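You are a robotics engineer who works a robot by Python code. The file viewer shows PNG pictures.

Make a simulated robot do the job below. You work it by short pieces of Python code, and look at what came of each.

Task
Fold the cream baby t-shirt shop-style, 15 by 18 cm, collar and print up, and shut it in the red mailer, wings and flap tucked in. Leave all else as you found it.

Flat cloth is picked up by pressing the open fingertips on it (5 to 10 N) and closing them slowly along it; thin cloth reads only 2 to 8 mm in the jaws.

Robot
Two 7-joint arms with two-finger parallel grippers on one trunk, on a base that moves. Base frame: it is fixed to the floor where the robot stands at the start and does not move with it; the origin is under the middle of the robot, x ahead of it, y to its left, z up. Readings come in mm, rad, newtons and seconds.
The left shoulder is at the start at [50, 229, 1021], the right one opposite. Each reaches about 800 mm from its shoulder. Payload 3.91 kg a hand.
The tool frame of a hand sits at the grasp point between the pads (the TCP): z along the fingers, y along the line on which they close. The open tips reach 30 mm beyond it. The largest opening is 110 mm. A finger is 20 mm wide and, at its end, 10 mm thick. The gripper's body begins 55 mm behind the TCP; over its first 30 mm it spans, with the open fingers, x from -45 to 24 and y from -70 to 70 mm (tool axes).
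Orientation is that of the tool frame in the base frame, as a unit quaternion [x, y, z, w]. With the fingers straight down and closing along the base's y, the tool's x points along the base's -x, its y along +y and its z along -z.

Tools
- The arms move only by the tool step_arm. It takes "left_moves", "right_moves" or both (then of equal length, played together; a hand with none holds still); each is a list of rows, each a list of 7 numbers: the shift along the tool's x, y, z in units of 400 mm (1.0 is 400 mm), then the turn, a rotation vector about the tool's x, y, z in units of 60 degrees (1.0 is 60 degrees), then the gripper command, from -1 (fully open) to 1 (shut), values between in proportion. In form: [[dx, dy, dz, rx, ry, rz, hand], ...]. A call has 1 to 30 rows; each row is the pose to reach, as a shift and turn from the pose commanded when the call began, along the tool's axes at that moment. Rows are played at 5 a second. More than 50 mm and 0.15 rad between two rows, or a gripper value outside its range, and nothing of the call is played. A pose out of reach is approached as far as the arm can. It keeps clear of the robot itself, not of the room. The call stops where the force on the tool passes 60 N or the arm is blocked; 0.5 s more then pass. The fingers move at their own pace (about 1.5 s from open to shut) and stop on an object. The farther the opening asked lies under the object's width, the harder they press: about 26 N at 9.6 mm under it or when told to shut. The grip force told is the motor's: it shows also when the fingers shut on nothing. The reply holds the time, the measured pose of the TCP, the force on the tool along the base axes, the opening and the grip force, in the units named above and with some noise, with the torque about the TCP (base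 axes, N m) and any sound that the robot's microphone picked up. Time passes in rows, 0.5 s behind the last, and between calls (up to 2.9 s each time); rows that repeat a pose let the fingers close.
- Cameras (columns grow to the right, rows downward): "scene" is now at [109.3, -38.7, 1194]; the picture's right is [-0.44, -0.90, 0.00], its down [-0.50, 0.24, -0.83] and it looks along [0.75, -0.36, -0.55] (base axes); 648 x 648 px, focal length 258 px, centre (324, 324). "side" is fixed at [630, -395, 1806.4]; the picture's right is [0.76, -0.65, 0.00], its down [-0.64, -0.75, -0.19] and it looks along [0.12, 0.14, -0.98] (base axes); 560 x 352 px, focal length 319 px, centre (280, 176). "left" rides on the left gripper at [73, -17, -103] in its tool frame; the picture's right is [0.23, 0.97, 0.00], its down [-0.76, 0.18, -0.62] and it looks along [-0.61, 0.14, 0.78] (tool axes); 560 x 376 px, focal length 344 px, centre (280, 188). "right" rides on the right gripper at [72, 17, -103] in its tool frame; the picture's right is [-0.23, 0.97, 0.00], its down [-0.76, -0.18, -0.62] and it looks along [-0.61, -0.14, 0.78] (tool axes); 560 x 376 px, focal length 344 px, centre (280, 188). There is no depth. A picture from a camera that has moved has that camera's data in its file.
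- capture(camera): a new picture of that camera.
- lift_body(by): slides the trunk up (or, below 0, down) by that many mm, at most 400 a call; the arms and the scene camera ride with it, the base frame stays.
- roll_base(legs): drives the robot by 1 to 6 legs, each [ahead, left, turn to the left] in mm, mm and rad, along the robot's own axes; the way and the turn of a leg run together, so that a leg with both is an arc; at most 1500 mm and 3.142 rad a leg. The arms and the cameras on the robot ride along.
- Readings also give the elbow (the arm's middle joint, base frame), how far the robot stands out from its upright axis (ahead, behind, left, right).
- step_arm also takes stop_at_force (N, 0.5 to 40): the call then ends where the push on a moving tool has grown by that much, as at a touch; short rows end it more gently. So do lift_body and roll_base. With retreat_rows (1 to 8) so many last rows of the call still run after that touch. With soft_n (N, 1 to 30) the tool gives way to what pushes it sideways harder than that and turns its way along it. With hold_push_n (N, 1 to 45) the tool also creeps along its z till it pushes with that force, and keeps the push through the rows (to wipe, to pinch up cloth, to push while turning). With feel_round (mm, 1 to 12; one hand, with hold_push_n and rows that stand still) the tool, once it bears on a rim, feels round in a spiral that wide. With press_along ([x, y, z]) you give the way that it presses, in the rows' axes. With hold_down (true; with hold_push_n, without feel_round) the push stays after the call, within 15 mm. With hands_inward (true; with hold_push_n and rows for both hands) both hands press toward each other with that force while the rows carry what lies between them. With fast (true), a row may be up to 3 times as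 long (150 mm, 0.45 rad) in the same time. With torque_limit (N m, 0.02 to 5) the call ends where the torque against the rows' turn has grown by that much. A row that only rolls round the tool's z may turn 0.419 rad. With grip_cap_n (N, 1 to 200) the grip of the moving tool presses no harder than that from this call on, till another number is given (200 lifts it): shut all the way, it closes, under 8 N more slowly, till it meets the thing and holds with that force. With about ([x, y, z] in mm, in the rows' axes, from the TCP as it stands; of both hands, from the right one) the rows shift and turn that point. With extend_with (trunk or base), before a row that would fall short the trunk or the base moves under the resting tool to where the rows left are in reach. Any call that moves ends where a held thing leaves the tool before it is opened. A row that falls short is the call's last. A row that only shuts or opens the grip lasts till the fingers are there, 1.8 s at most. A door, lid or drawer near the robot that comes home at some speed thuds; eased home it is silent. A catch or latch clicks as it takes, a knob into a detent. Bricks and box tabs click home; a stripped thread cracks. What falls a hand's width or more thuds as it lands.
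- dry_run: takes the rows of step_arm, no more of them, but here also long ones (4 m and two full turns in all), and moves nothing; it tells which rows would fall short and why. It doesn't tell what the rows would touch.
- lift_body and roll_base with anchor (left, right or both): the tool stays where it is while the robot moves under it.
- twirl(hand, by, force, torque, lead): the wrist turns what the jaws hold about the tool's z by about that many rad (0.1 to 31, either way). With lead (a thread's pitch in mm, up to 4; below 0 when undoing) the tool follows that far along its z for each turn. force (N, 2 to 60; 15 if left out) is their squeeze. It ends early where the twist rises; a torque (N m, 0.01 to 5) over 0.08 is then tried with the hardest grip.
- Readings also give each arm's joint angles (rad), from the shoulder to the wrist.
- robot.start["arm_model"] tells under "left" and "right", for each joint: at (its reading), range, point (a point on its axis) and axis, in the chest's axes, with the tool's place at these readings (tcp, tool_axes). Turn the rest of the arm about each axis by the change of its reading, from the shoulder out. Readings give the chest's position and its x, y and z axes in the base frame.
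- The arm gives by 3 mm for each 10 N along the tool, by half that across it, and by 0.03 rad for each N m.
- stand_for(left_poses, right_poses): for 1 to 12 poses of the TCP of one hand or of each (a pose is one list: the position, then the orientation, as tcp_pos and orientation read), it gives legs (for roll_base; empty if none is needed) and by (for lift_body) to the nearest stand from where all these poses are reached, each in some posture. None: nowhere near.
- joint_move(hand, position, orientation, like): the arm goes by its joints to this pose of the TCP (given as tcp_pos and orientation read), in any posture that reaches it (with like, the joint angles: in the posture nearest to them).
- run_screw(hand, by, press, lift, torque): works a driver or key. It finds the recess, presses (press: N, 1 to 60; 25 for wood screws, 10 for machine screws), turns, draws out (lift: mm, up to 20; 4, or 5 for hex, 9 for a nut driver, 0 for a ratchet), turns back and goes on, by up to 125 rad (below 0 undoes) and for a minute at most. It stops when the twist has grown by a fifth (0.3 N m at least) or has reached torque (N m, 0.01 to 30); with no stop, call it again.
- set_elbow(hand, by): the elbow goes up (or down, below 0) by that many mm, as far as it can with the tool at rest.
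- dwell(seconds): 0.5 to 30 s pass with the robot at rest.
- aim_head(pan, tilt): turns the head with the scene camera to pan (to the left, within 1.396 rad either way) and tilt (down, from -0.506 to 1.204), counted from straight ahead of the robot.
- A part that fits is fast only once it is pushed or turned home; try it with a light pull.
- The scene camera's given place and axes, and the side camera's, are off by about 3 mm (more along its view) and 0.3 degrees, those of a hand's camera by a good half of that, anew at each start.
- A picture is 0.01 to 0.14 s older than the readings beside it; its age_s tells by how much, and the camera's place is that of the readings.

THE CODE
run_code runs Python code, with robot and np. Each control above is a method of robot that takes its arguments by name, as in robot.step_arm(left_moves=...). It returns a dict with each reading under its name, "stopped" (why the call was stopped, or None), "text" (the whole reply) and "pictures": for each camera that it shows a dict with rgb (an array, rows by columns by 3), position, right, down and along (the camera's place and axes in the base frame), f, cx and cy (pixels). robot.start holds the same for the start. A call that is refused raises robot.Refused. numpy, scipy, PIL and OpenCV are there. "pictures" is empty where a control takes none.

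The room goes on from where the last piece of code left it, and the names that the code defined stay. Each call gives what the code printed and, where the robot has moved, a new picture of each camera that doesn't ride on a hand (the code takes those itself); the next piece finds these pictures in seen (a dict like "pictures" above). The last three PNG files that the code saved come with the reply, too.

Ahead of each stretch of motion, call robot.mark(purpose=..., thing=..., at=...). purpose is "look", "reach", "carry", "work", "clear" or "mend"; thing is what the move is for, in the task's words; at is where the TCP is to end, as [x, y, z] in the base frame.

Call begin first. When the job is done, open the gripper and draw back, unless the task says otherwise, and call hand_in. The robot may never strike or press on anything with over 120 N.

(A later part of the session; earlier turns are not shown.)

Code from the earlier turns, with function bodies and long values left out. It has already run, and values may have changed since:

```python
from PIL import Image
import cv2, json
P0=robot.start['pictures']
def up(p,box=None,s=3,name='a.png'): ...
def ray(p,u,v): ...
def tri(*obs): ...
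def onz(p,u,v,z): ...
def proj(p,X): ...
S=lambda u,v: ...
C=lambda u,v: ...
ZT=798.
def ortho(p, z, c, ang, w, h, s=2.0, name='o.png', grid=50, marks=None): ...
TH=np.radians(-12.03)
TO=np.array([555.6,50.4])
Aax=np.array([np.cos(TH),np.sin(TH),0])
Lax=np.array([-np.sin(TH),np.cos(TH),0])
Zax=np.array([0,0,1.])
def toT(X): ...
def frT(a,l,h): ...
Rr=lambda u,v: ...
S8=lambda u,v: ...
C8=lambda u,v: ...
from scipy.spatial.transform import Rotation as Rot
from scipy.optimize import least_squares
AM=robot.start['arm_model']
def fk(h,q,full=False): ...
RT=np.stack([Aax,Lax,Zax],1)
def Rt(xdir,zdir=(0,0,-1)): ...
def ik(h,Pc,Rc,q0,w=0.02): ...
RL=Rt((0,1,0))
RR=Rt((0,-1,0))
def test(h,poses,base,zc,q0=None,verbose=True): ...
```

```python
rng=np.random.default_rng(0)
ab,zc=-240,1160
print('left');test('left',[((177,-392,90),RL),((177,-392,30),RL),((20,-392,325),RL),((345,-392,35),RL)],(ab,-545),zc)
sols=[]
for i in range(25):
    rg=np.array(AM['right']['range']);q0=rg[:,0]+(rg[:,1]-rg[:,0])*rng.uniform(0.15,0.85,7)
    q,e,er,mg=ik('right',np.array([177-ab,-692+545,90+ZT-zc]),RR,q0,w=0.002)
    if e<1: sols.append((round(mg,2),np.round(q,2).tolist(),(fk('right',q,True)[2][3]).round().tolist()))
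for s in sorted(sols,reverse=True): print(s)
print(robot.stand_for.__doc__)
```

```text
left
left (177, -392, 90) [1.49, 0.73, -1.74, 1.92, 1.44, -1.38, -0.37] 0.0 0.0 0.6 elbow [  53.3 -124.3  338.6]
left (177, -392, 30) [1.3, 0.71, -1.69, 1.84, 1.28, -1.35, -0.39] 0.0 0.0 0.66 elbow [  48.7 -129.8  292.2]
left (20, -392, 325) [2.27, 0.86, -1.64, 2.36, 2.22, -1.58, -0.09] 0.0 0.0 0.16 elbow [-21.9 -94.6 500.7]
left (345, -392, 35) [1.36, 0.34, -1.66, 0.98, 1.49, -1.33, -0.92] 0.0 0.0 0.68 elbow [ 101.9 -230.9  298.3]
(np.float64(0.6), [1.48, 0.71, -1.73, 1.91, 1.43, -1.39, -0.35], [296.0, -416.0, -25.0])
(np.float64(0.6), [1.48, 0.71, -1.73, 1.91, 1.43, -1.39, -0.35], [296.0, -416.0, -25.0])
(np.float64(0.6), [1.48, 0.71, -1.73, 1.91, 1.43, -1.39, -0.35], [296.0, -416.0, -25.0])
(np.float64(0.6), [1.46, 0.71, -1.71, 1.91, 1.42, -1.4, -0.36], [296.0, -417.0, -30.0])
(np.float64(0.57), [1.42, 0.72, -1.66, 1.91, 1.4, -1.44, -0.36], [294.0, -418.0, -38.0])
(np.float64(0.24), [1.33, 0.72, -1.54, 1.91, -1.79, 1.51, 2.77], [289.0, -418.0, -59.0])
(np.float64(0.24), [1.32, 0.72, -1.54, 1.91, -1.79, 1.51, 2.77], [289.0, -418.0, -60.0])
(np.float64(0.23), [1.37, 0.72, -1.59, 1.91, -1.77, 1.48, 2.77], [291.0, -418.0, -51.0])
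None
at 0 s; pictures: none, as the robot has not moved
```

```python
LAST={'r':robot.start}
def rec(r,show=True):
    LAST['r']=r
    if show: st(r)
    return r
def pose(h,r=None):
    r=r or LAST['r']
    return toT(r[h+'_tcp_pos']),RT.T@Rot.from_quat(r[h+'_orientation']).as_matrix()
def st(r=None):
    r=r or LAST['r']
    print('t',r['time'],'stopped',r['stopped'],'| chest',toT(r['chest position']),'base',r['robot x, y, heading'])
    for h in ('left','right'):
        p,R=pose(h,r)
        print(' ',h,p,'x',np.round(R[:,0],2).tolist(),'z',np.round(R[:,2],2).tolist(),'F',RT.T@np.array(r[h+'_ft_force']),'gap',r[h+'_finger_gap'],'grip',r[h+'_finger_force'],'q',np.round(r[h+'_joint angles'],2).tolist())
    known=('time','left_','right_','trunk','robot x','stands','chest','head')
    for ln in r['text'].split('\n'):
        if ln and not ln.startswith(known): print('  >>',ln)
def leg_to(a,l,head=TH):
    x,y,th=LAST['r']['robot x, y, heading']
    D=frT(a,l,0)[:2]-np.array([x,y]);dth=head-th
    c,s=np.cos(-(th+dth/2)),np.sin(-(th+dth/2))
    d=np.array([c*D[0]-s*D[1],s*D[0]+c*D[1]])/np.sinc(dth/2/np.pi)
    return [float(d[0]),float(d[1]),float(dth)]
print('bin',toT(onz(P0['scene'],560,395,0)))
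robot.mark(purpose='reach',thing='cream baby t-shirt',at=frT(177,-392,30).tolist())
rec(robot.lift_body(by=120))
lg=leg_to(-250,-545);print(lg)
rec(robot.roll_base(legs=[lg]))
rec(robot.aim_head(pan=0.1,tilt=0.75))
print(LAST['r']['stands out'])
```

```text
bin [  265.3 -1789.2  -798. ]
t 2.0 stopped None | chest [-532.9 -165.1  342.8] base [-3.6, -3.2, 0.001]
  left [-124.4  -85.2  304.6] x [-0.98, -0.21, 0.01] z [-0.01, 0.0, -1.0] F [-0.1 -0.   0.1] gap 109.8 grip 0.1 q [1.91, 0.22, -1.5, 1.56, 1.91, -1.72, 1.37]
  right [-117.3 -462.4  270.7] x [-0.98, -0.21, -0.01] z [0.01, 0.01, -1.0] F [-0.3 -0.2  0.3] gap 109.8 grip 0.1 q [-0.05, 1.94, 0.24, 2.06, 1.98, -1.54, 0.54]
[245.0232438807345, -404.77200210822673, -0.21096310901491783]
t 6.3 stopped None | chest [-252.4 -549.5  342.9] base [192.6, -434.6, -0.232]
  left [ 163.4 -565.8  305.6] x [-1.0, 0.02, 0.01] z [-0.01, 0.0, -1.0] F [-0.1  0.1  0.1] gap 109.8 grip 0.2 q [1.91, 0.22, -1.5, 1.56, 1.91, -1.72, 1.37]
  right [  83.3 -934.6  271.6] x [-1.0, 0.02, -0.01] z [0.01, 0.0, -1.0] F [-0.1  0.4  0.4] gap 109.8 grip 0.1 q [-0.05, 1.95, 0.24, 2.06, 1.98, -1.54, 0.54]
t 7.6 stopped None | chest [-252.1 -549.9  342.9] base [192.7, -434.9, -0.232]
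  left [ 163.7 -566.2  305.6] x [-1.0, 0.02, 0.01] z [-0.01, 0.0, -1.0] F [0.1 0.1 0. ] gap 109.8 grip 0.0 q [1.91, 0.22, -1.5, 1.56, 1.91, -1.72, 1.37]
  right [  83.5 -935.   271.4] x [-1.0, 0.02, -0.01] z [0.01, 0.0, -1.0] F [-0.3  0.   0.4] gap 109.8 grip 0.0 q [-0.05, 1.95, 0.24, 2.06, 1.98, -1.54, 0.54]
[460.0, 300.0, 330.0, 590.0]
at 8 s; pictures: scene, side
```

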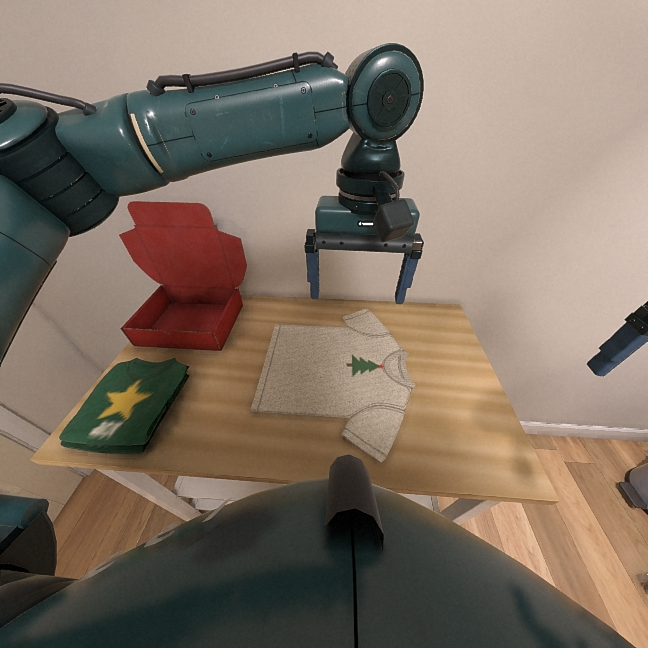

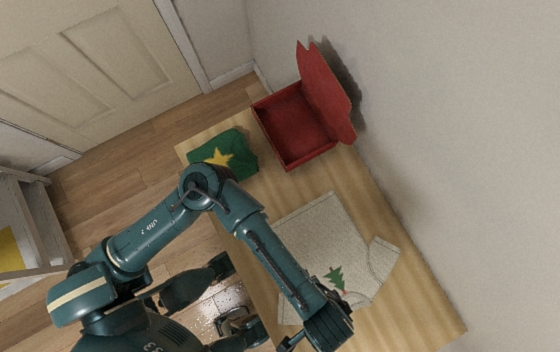

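```python
def top(p,h=2,a=(0,520),l=(-800,-280),s=2.2,name='o.png',marks=None,grid=50):
    W,H=int((l[1]-l[0])*s),int((a[1]-a[0])*s)
    uu,vv=np.meshgrid(np.arange(W),np.arange(H))
    A=a[1]-vv/s;L=l[1]-uu/s
    X=frT(0,0,h)+A[...,None]*Aax+L[...,None]*Lax-np.array(p['position'])
    ww=X@np.array(p['along'])
    mu=p['cx']+p['f']*(X@np.array(p['right']))/ww-0.5;mv=p['cy']+p['f']*(X@np.array(p['down']))/ww-0.5
    mu[ww<=0]=-10
    im=cv2.remap(np.asarray(p['rgb']).astype(np.uint8),mu.astype(np.float32),mv.astype(np.float32),cv2.INTER_CUBIC)
    if grid:
        ov=im.copy()
        for g in range(int(np.ceil(l[0]/grid))*grid,int(l[1])+1,grid):
            u=int((l[1]-g)*s);cv2.line(ov,(u,0),(u,H),(0,80,255),1)
            for I in (im,ov): cv2.putText(I,str(g),(u+2,12),0,0.45,(0,0,255),1)
        for g in range(int(np.ceil(a[0]/grid))*grid,int(a[1])+1,grid):
            v=int((a[1]-g)*s);cv2.line(ov,(0,v),(W,v),(0,80,255),1)
            for I in (im,ov): cv2.putText(I,str(g),(2,v-2),0,0.45,(0,0,255),1)
        im=cv2.addWeighted(im,0.65,ov,0.35,0)
    for m in (marks or []): cv2.circle(im,(int((l[1]-m[1])*s),int((a[1]-m[0])*s)),4,(255,0,0),1)
    if name: Image.fromarray(im).save(name)
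    return im
P1=dict(seen)
mk=[(177,-392),(179,-692)]
top(P1['scene'],marks=mk,name='o1.png');top(P0['side'],marks=mk,name='o2.png')
up(P1['scene'],(230,290,440,480),5,'c.png')
```

```text
at 8 s; pictures: o1.png, o2.png, c.png
```

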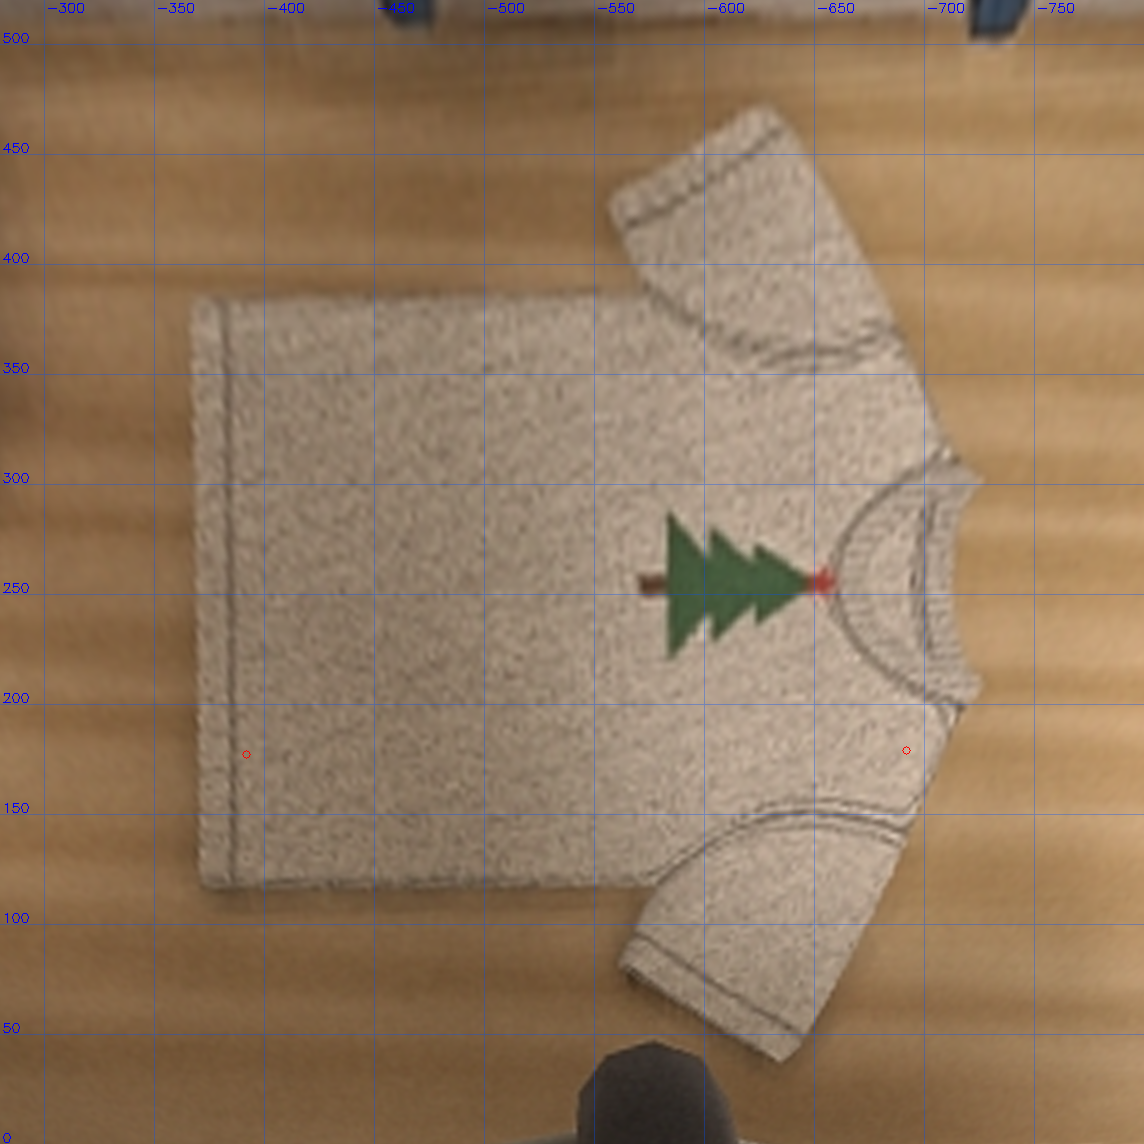

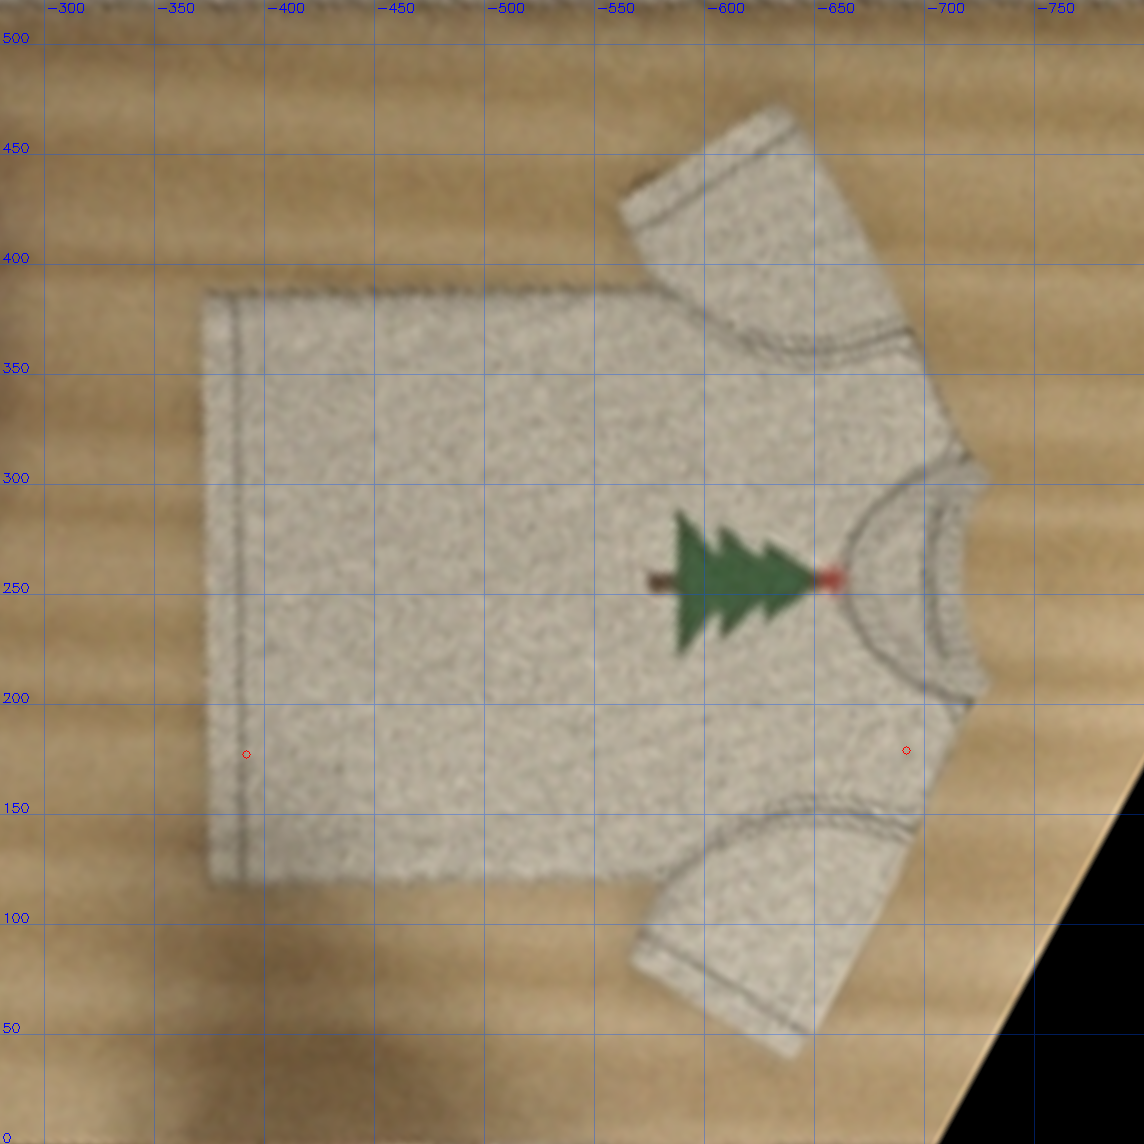

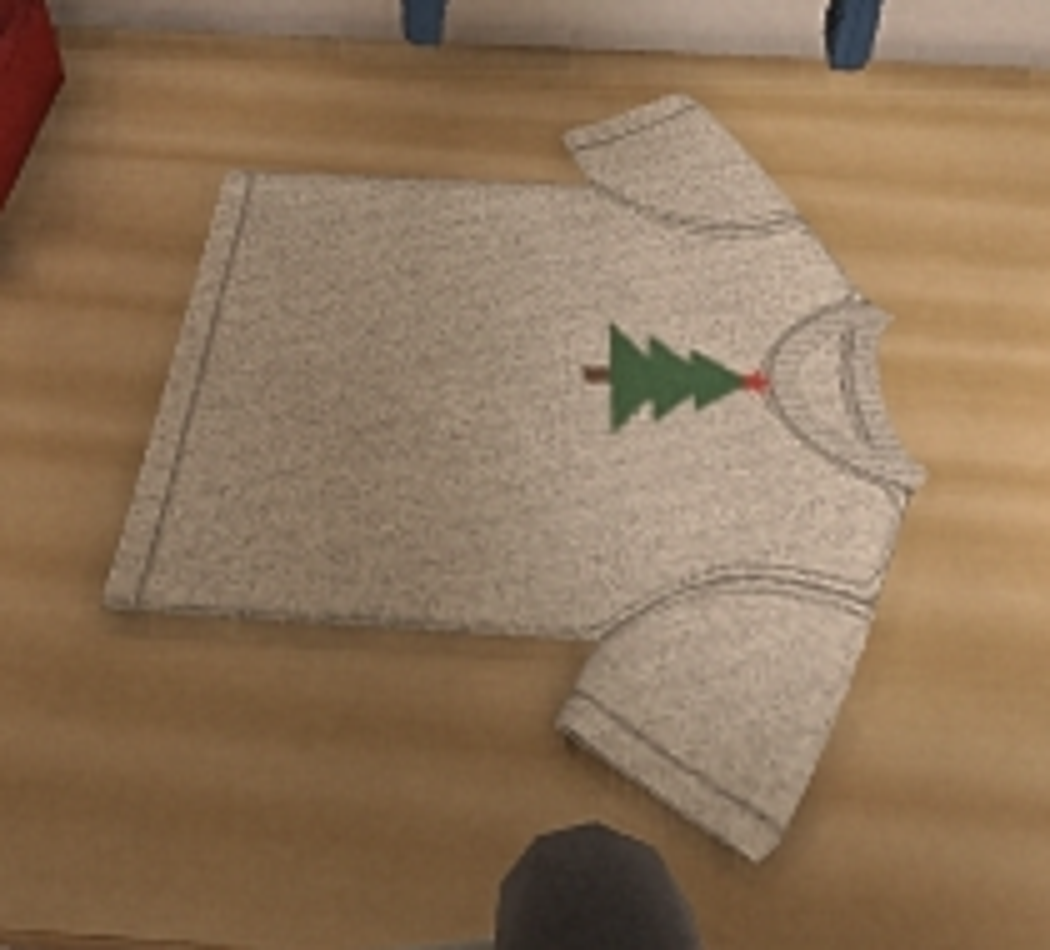

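```python
from scipy.spatial.transform import Slerp
from scipy.interpolate import PchipInterpolator
GAP={'left':110.,'right':110.}
def gcmd(g): return float(np.clip(1-g/55.,-1,1))
def row(h,p,R,g,base=None):
    p0,R0=base if base is not None else pose(h)
    d=R0.T@(np.array(p,float)-p0)/400.
    rv=Rot.from_matrix(R0.T@R).as_rotvec()/np.radians(60)
    return [float(x) for x in np.r_[d,rv,gcmd(g)]]
def curve(h,wps,start=None):
    # wps: list of (p,R,gap); None keeps the previous value. returns f(u), u in [0,len(wps)]
    p0,R0=start if start is not None else pose(h)
    ps=[p0];Rs=[R0];gs=[GAP[h]]
    for p,R,g in wps:
        ps.append(ps[-1] if p is None else np.array(p,float));Rs.append(Rs[-1] if R is None else R);gs.append(gs[-1] if g is None else g)
    return np.array(ps),Rs,np.array(gs,float)
def plan(left=None,right=None,v=30,w=0.12,ease=True,smooth=True,hold=0):
    W={h:x for h,x in (('left',left),('right',right)) if x is not None}
    C={h:curve(h,x) for h,x in W.items()}
    n=len(next(iter(W.values())))
    seg=np.array([max([max(np.linalg.norm(C[h][0][i+1]-C[h][0][i])/v,np.linalg.norm(Rot.from_matrix(C[h][1][i].T@C[h][1][i+1]).as_rotvec())/w) for h in C]+[0.3]) for i in range(n)])
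    T=np.r_[0,np.cumsum(seg)]
    N=int(np.ceil(T[-1]*1.04))+(2 if ease and T[-1]>2 else 0)
    sp=np.ones(N)
    if ease and N>4: sp[0]=sp[-1]=0.35;sp[1]=sp[-2]=0.7
    ts=np.clip(np.cumsum(sp)/sp.sum()*T[-1],0,T[-1])
    out={}
    for h,(ps,Rs,gs) in C.items():
        P=PchipInterpolator(T,ps)(ts) if (smooth and n>1) else np.stack([np.interp(ts,T,ps[:,k]) for k in range(3)],1)
        RRs=Slerp(T,Rot.from_matrix(np.array(Rs)))(ts).as_matrix()
        G=np.interp(ts,T,gs)
        L=[(P[i],RRs[i],G[i]) for i in range(N)]
        out[h]=L+[L[-1]]*hold
    return out
def dry(pl):
    N=len(next(iter(pl.values())));idx=np.unique(np.linspace(0,N-1,min(N,30)).round().astype(int))
    r=robot.dry_run(**{h+'_moves':[row(h,*L[i]) for i in idx] for h,L in pl.items()})
    print('dry:',N,'rows;',r['text'][:700]);return r
def play(pl,show=True,**kw):
    N=len(next(iter(pl.values())));k=int(np.ceil(N/30));b=np.linspace(0,N,k+1).round().astype(int)
    for j in range(k):
        r=robot.step_arm(**{h+'_moves':[row(h,*x) for x in L[b[j]:b[j+1]]] for h,L in pl.items()},**kw)
        for h,L in pl.items(): GAP[h]=L[b[j+1]-1][2]
        rec(r,show and (j==k-1 or r['stopped'] is not None))
        if r['stopped']: break
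    return r
def cap(c):
    r=robot.capture(camera=c);return r['pictures'][c]
def quat(R): return Rot.from_matrix(RT@R).as_quat().tolist()
PH=np.array([176,-387.]);PS=np.array([179,-688.])
pl=plan(left=[((*PH,100),RL,44)],v=35,w=0.135);dry(pl)
robot.mark(purpose='reach',thing='cream baby t-shirt',at=frT(*PH,30).tolist())
play(pl)
robot.mark(purpose='reach',thing='cream baby t-shirt',at=frT(*PS,30).tolist())
rec(robot.joint_move(hand='right',position=frT(*PS,130).tolist(),orientation=quat(RR),like=[1.55,0.71,-1.7,1.91,1.5,-1.42,-0.35]))
cl,cr=cap('left'),cap('right');up(cl,None,2,'l.png');up(cr,None,2,'r.png')
```

```text
dry: 14 rows; every row is in reach
t 10.8 stopped None | chest [-252.1 -549.6  343.8] base [192.7, -434.9, -0.232]
  left [ 175.6 -386.9   99.3] x [-0.0, 1.0, -0.0] z [-0.0, -0.0, -1.0] F [0. 0. 0.] gap 45.6 grip 0.0 q [1.5, 0.79, -1.66, 1.92, 1.48, -1.45, -0.41]
  right [  83.6 -935.   271.4] x [-1.0, 0.02, -0.01] z [0.01, 0.0, -1.0] F [-0.2  0.2  0.1] gap 109.8 grip 0.2 q [-0.05, 1.94, 0.24, 2.06, 1.98, -1.54, 0.54]
  >> left joints allow a turn about the tool's z of: [2.443, -3.316]
t 14.4 stopped None | chest [-252.3 -549.8  344.7] base [192.7, -434.9, -0.232]
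  left [ 175.6 -387.2   99.6] x [-0.0, 1.0, -0.0] z [0.0, -0.0, -1.0] F [-0.1 -0.1 -0.1] gap 45.6 grip 0.1 q [1.52, 0.79, -1.69, 1.92, 1.49, -1.44, -0.4]
  right [ 179.2 -687.9  129.5] x [-0.0, -1.0, 0.0] z [0.0, -0.0, -1.0] F [-0.3 -0.3  0.4] gap 109.8 grip 0.1 q [1.55, 0.65, -1.62, 1.85, 1.53, -1.51, -0.39]
at 14 s; pictures: scene, side, l.png, r.png
```

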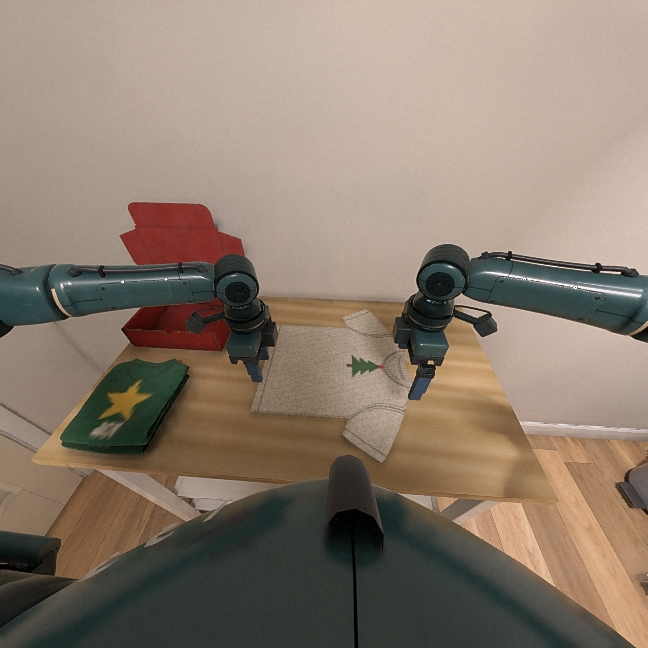

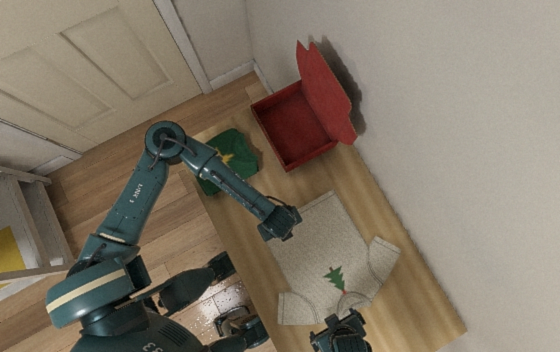

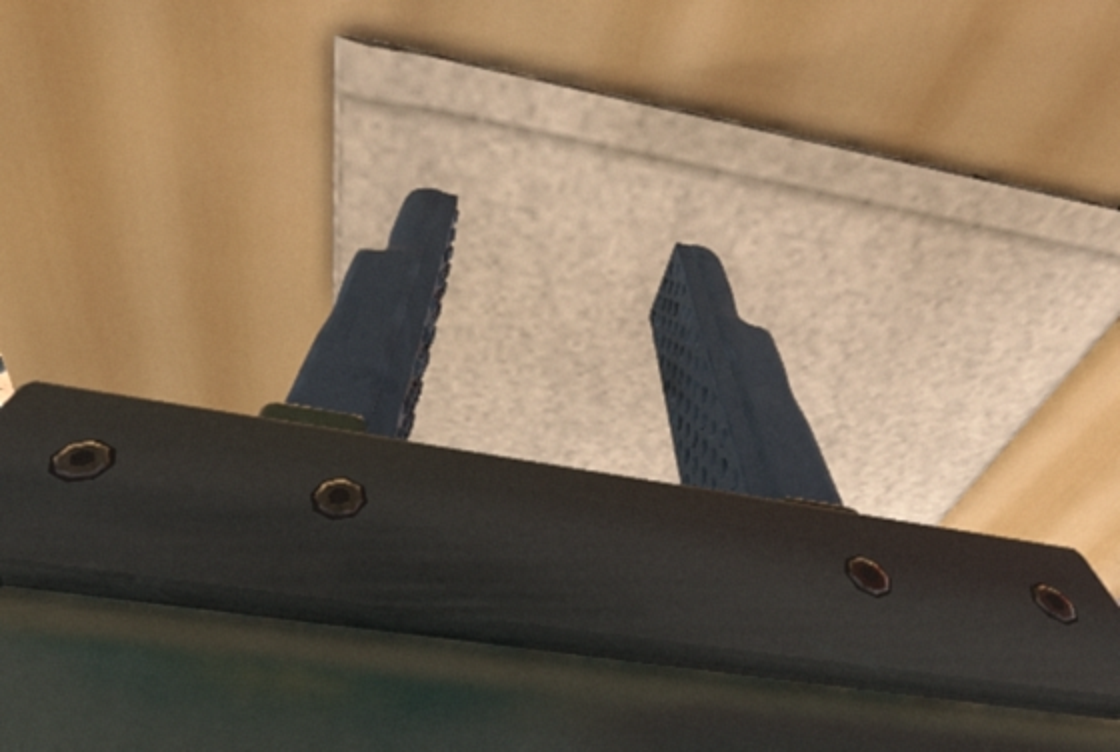

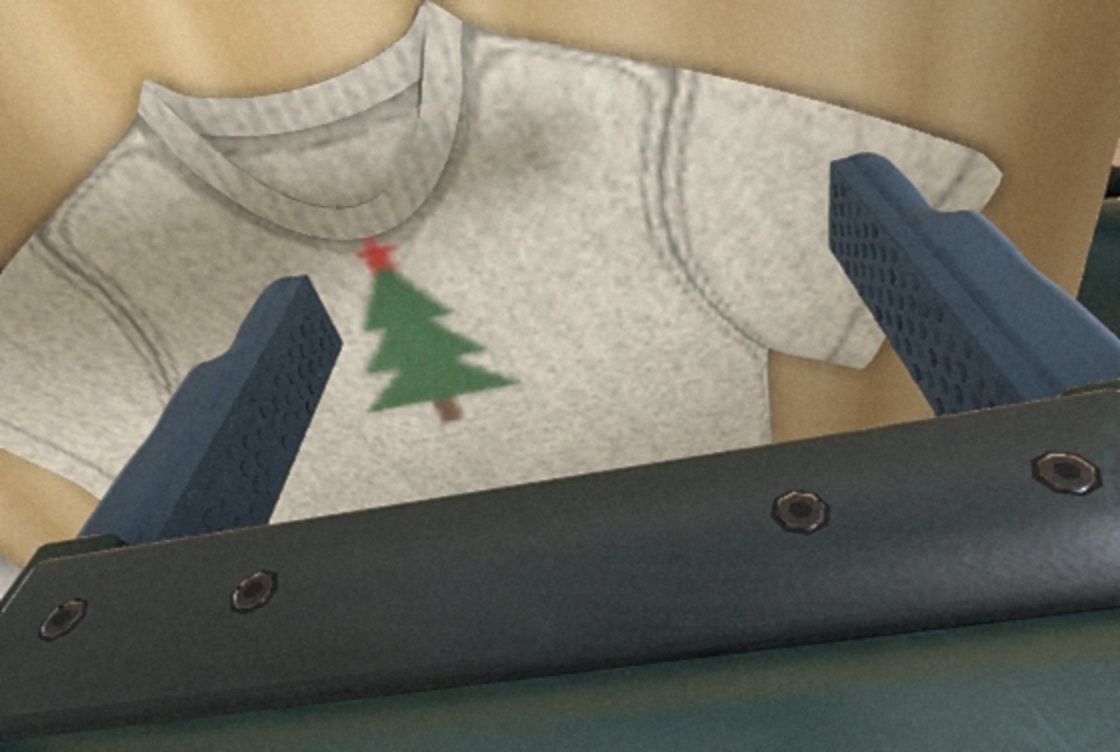

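```python
top(cl,h=4,a=(80,330),l=(-500,-320),s=4,name='o1.png',marks=[PH],grid=20)
top(cr,h=4,a=(20,360),l=(-750,-520),s=3.5,name='o2.png',marks=[PS],grid=20)
for h in (2,6): print(h,'hem corner',toT(onz(cl,336/2,37/2,ZT+h)),'pit',toT(onz(cr,768/2,347/2,ZT+h)),'star',toT(onz(cr,377/2,255/2,ZT+h)),'trunk',toT(onz(cr,451/2,420/2,ZT+h)))
print(toT(tri((cr,377/2,255/2),(P1['scene'],230+757/5,290+382/5))[0]), toT(tri((cl,336/2,37/2),(P1['scene'],230+105/5,290+606/5))[0]))
```

```text
2 hem corner [ 109.9 -371.     2. ] pit [ 115.1 -576.8    2. ] star [ 256.2 -653.3    2. ] trunk [ 256.  -567.7    2. ]
6 hem corner [ 110.8 -369.9    6. ] pit [ 115.9 -580.     6. ] star [ 254.6 -655.2    6. ] trunk [ 254.4 -571.     6. ]
[ 255.8 -653.6    2. ] [ 113. -372.    7.]
at 14 s; pictures: o1.png, o2.png
```

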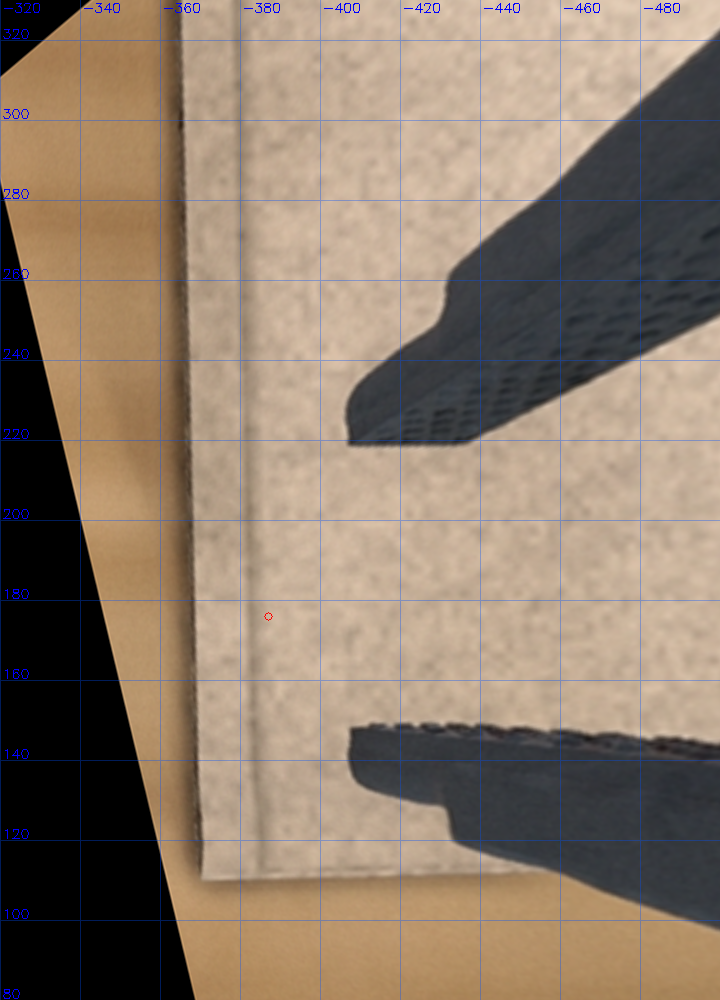

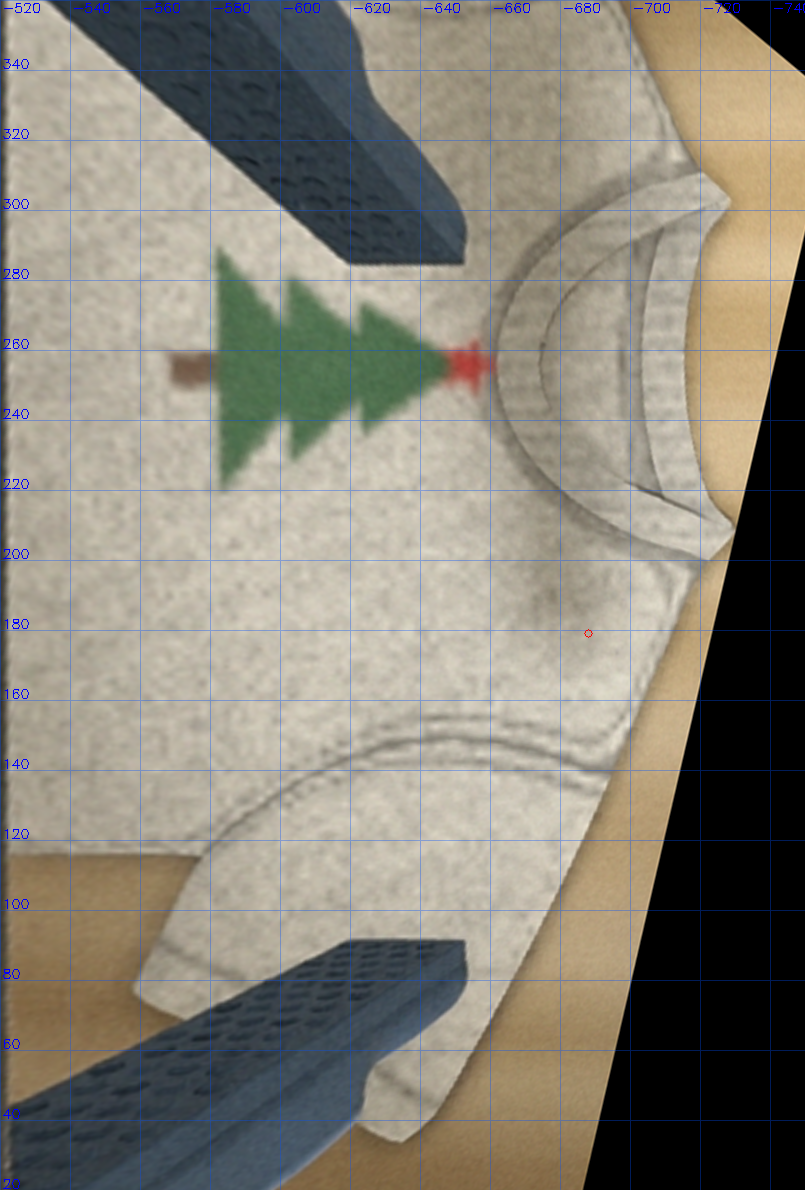

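```python
PH=np.array([170.5,-382.]);PS=np.array([177.5,-688.])
robot.mark(purpose='reach',thing='cream baby t-shirt',at=frT(*PS,32).tolist())
play(plan(left=[((*PH,46),RL,44)],right=[((*PS,46),RR,44)],v=14))
def still(g,n=1): return [[0,0,0,0,0,0,gcmd(g)]]*n
rec(robot.step_arm(left_moves=still(44,9),right_moves=still(44,9),hold_push_n=8))
cl,cr=cap('left'),cap('right');up(cl,None,2,'l.png');up(cr,None,2,'r.png')
```

```text
t 16.6 stopped None | chest [-252.3 -549.5  343. ] base [192.7, -434.9, -0.232]
  left [ 170.9 -381.2   46.3] x [0.0, 1.0, 0.0] z [-0.0, 0.0, -1.0] F [-0.1  0.2  0. ] gap 45.6 grip 0.1 q [1.42, 0.79, -1.74, 1.9, 1.38, -1.35, -0.41]
  right [ 177.8 -688.4   46.7] x [0.0, -1.0, 0.0] z [-0.0, -0.0, -1.0] F [-0.1 -0.3  0.2] gap 44.1 grip 0.1 q [1.42, 0.62, -1.72, 1.8, 1.4, -1.37, -0.39]
  >> left joints allow a turn about the tool's z of: [2.618, -3.491]
  >> right joints allow a turn about the tool's z of: [3.491, -2.618]
t 19.1 stopped None | chest [-253.5 -549.8  343. ] base [192.7, -434.8, -0.232]
  left [ 171.3 -381.9   34.3] x [0.0, 1.0, 0.01] z [-0.0, 0.01, -1.0] F [-1.   0.5  8.8] gap 41.8 grip 1.2 q [1.4, 0.78, -1.74, 1.88, 1.36, -1.34, -0.41]
  right [ 177.3 -688.    36.9] x [-0.0, -1.0, 0.0] z [0.0, -0.0, -1.0] F [-1.2 -1.   8.3] gap 44.1 grip 0.0 q [1.4, 0.62, -1.73, 1.79, 1.37, -1.35, -0.39]
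  >> left joints allow a turn about the tool's z of: [2.618, -3.491]
  >> right joints allow a turn about the tool's z of: [3.491, -2.618]
at 19 s; pictures: scene, side, l.png, r.png
```

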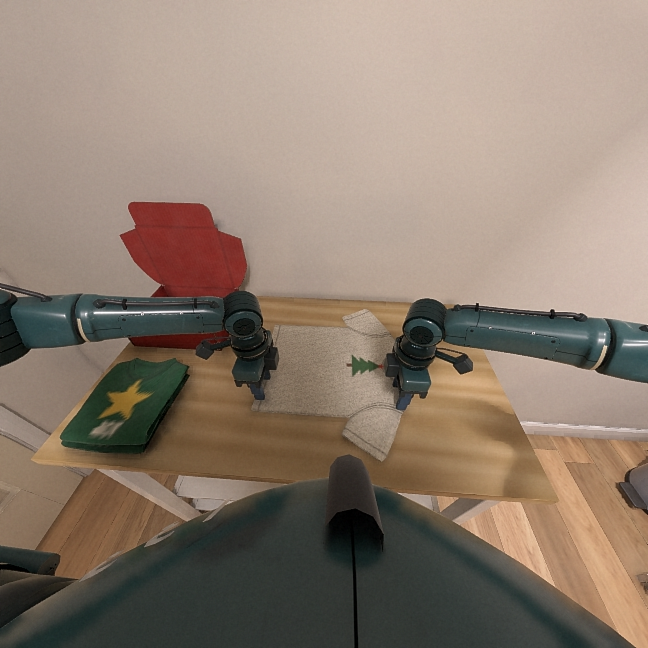

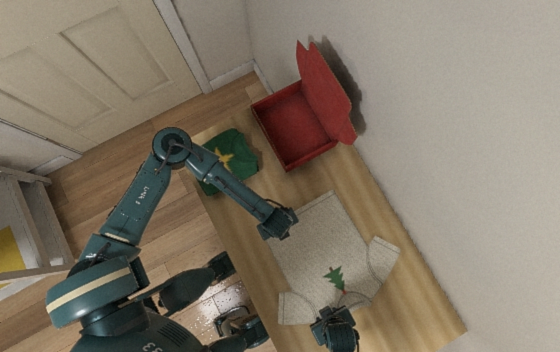

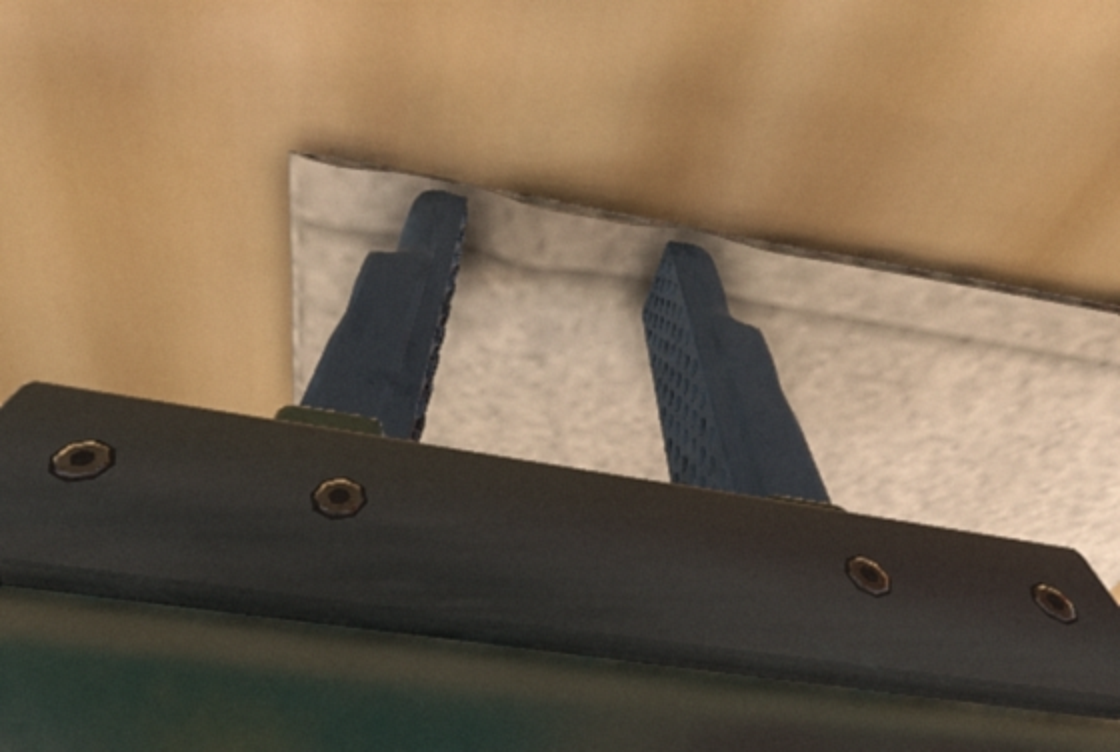

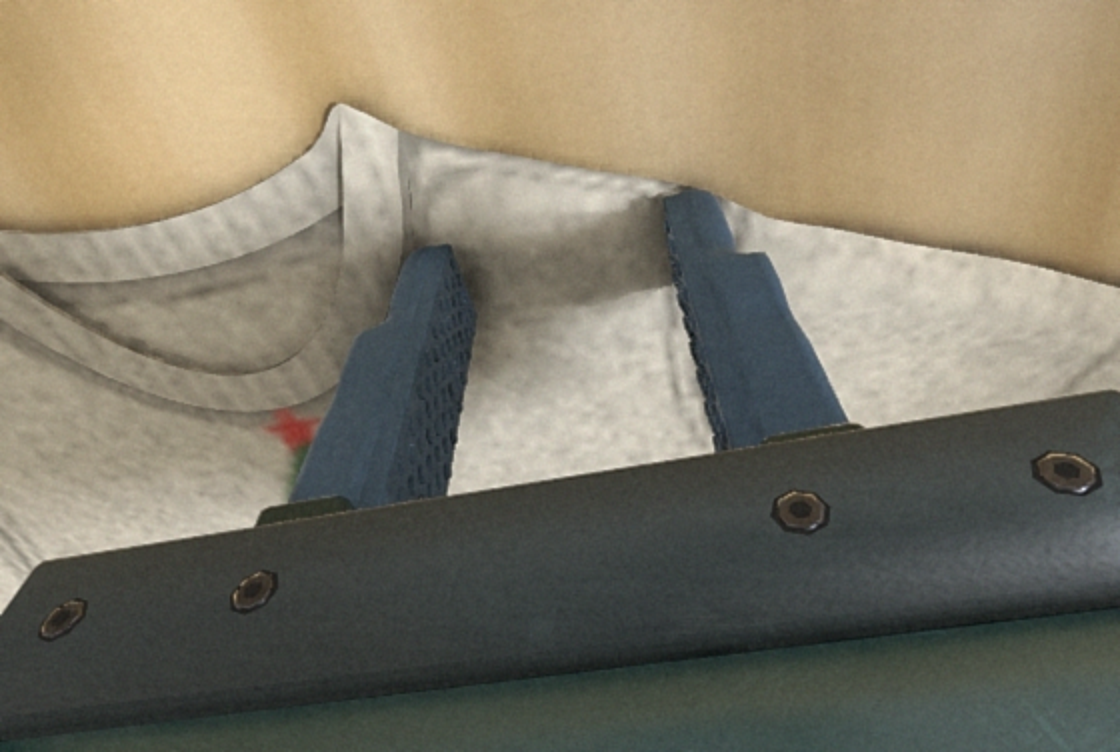

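```python
def closing(g0,step=4.):
    gs=list(np.arange(g0-step,11.9,-step))+[7,0,0]
    return [[0,0,0,0,0,0,gcmd(g)] for g in gs]
robot.mark(purpose='reach',thing='cream baby t-shirt',at=frT(*PS,36).tolist())
rec(robot.step_arm(left_moves=closing(41),right_moves=closing(44)[:len(closing(41))-3]+closing(44)[-3:],hold_push_n=8))
GAP.update(left=0.,right=0.)
cl,cr=cap('left'),cap('right');up(cl,None,2,'l.png');up(cr,None,2,'r.png')
```

```text
t 27.7 stopped None | chest [-253.3 -549.6  343.1] base [192.7, -434.9, -0.232]
  left [ 171.5 -382.    34.4] x [0.01, 1.0, 0.0] z [0.01, 0.0, -1.0] F [-0.4  0.3  7.9] gap 4.6 grip 6.7 q [1.4, 0.78, -1.74, 1.88, 1.35, -1.33, -0.41]
  right [ 178.1 -687.6   36.9] x [-0.0, -1.0, -0.01] z [0.01, 0.01, -1.0] F [0.2 1.1 9. ] gap 3.8 grip 24.1 q [1.39, 0.62, -1.72, 1.79, 1.37, -1.35, -0.39]
  >> left joints allow a turn about the tool's z of: [2.618, -3.491]
  >> right joints allow a turn about the tool's z of: [3.491, -2.618]
at 28 s; pictures: scene, side, l.png, r.png
```

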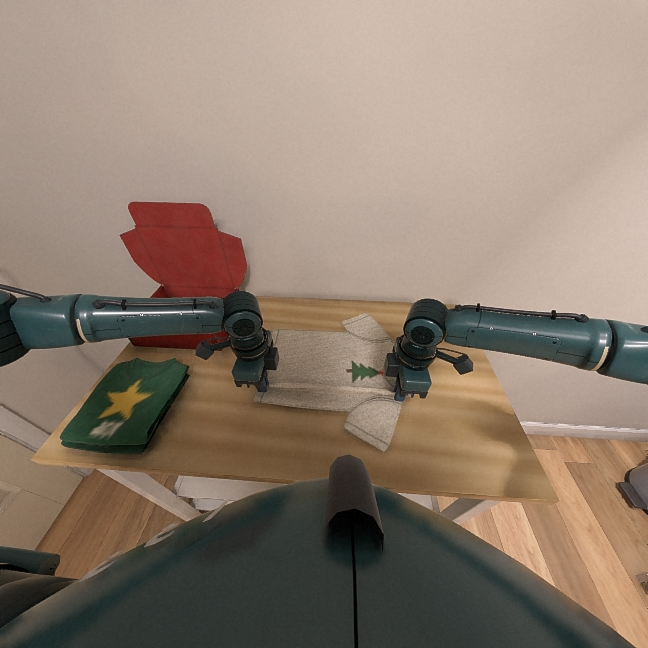

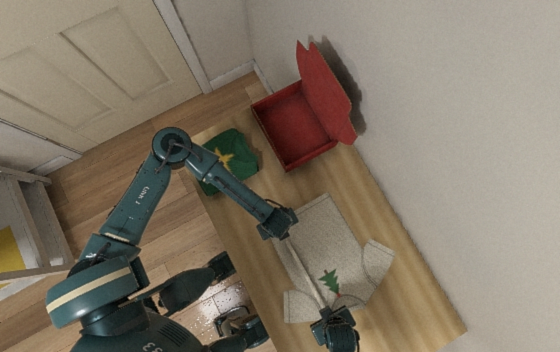

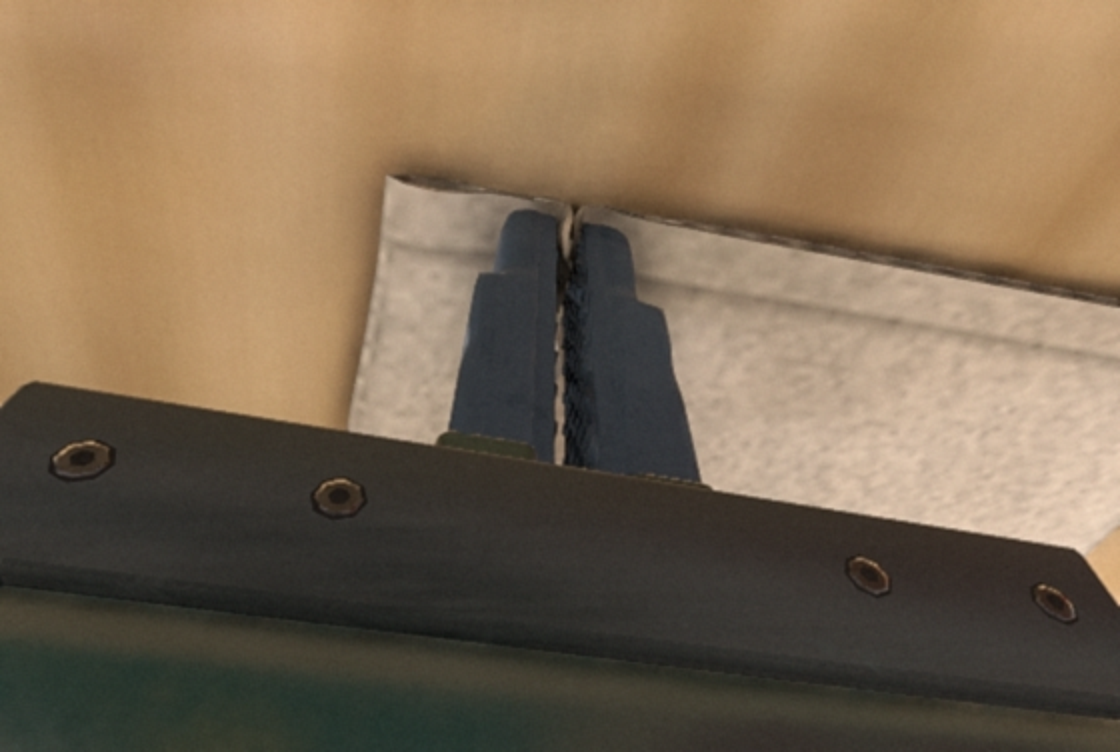

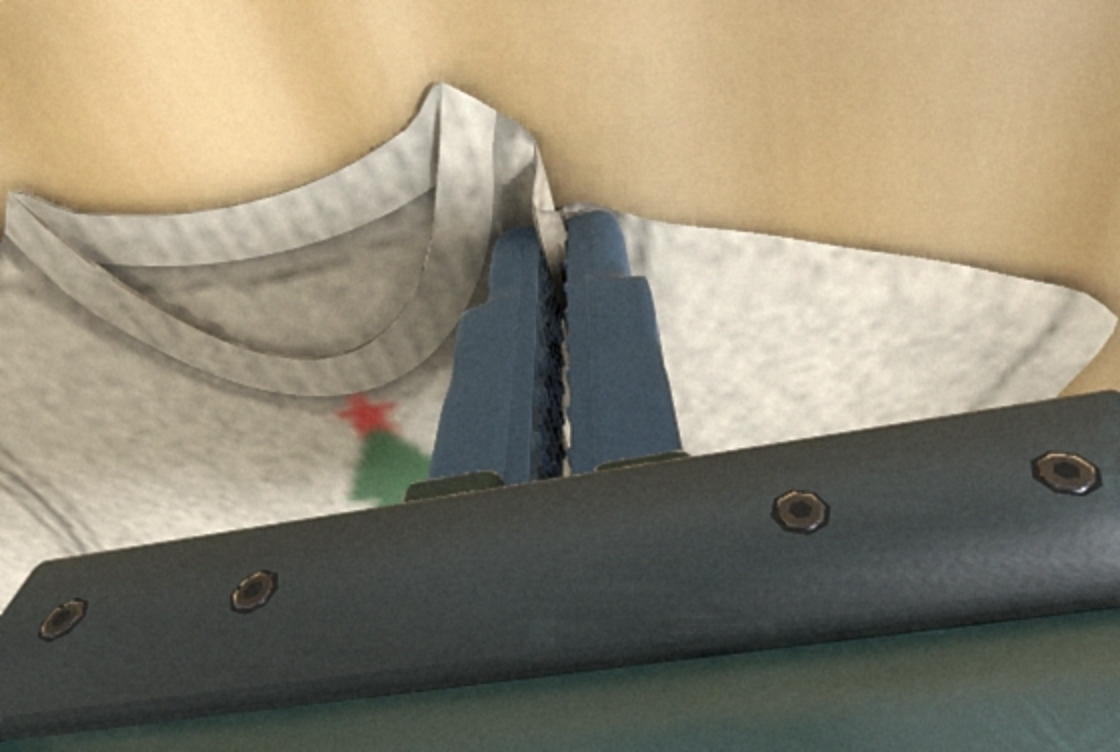

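```python
dL=np.array([-5,-382,-2.5]);dR=np.array([0,-688,0])
def both(path,gap=0):
    return dict(left=[(np.array([a,0,h])+dL,RL,gap) for a,h in path],right=[(np.array([a,0,h])+dR,RR,gap) for a,h in path])
pl=plan(**both([(172,120),(120,240),(35,335)]),v=22);dry(pl)
robot.mark(purpose='work',thing='cream baby t-shirt',at=frT(35,-688,335).tolist())
play(pl)
cl,cr=cap('left'),cap('right');up(cl,None,2,'l.png');up(cr,None,2,'r.png')
```

```text
dry: 19 rows; every row is in reach
t 31.9 stopped None | chest [-252.4 -549.8  342.4] base [192.7, -434.8, -0.232]
  left [  31.6 -381.8  329.6] x [-0.0, 1.0, 0.0] z [-0.01, 0.0, -1.0] F [-0.1 -0.2 -0.4] gap 4.2 grip 6.4 q [2.0, 0.9, -1.32, 2.26, 2.17, -1.83, -0.06]
  right [  36.9 -686.8  331.9] x [0.0, -1.0, 0.0] z [-0.01, -0.0, -1.0] F [-0.5  0.3  0.2] gap 3.8 grip 24.3 q [1.96, 0.72, -1.3, 2.18, 2.13, -1.81, -0.03]
  >> left joints allow a turn about the tool's z of: [2.967, -3.491]
  >> right joints allow a turn about the tool's z of: [3.665, -2.967]
at 32 s; pictures: scene, side, l.png, r.png
```

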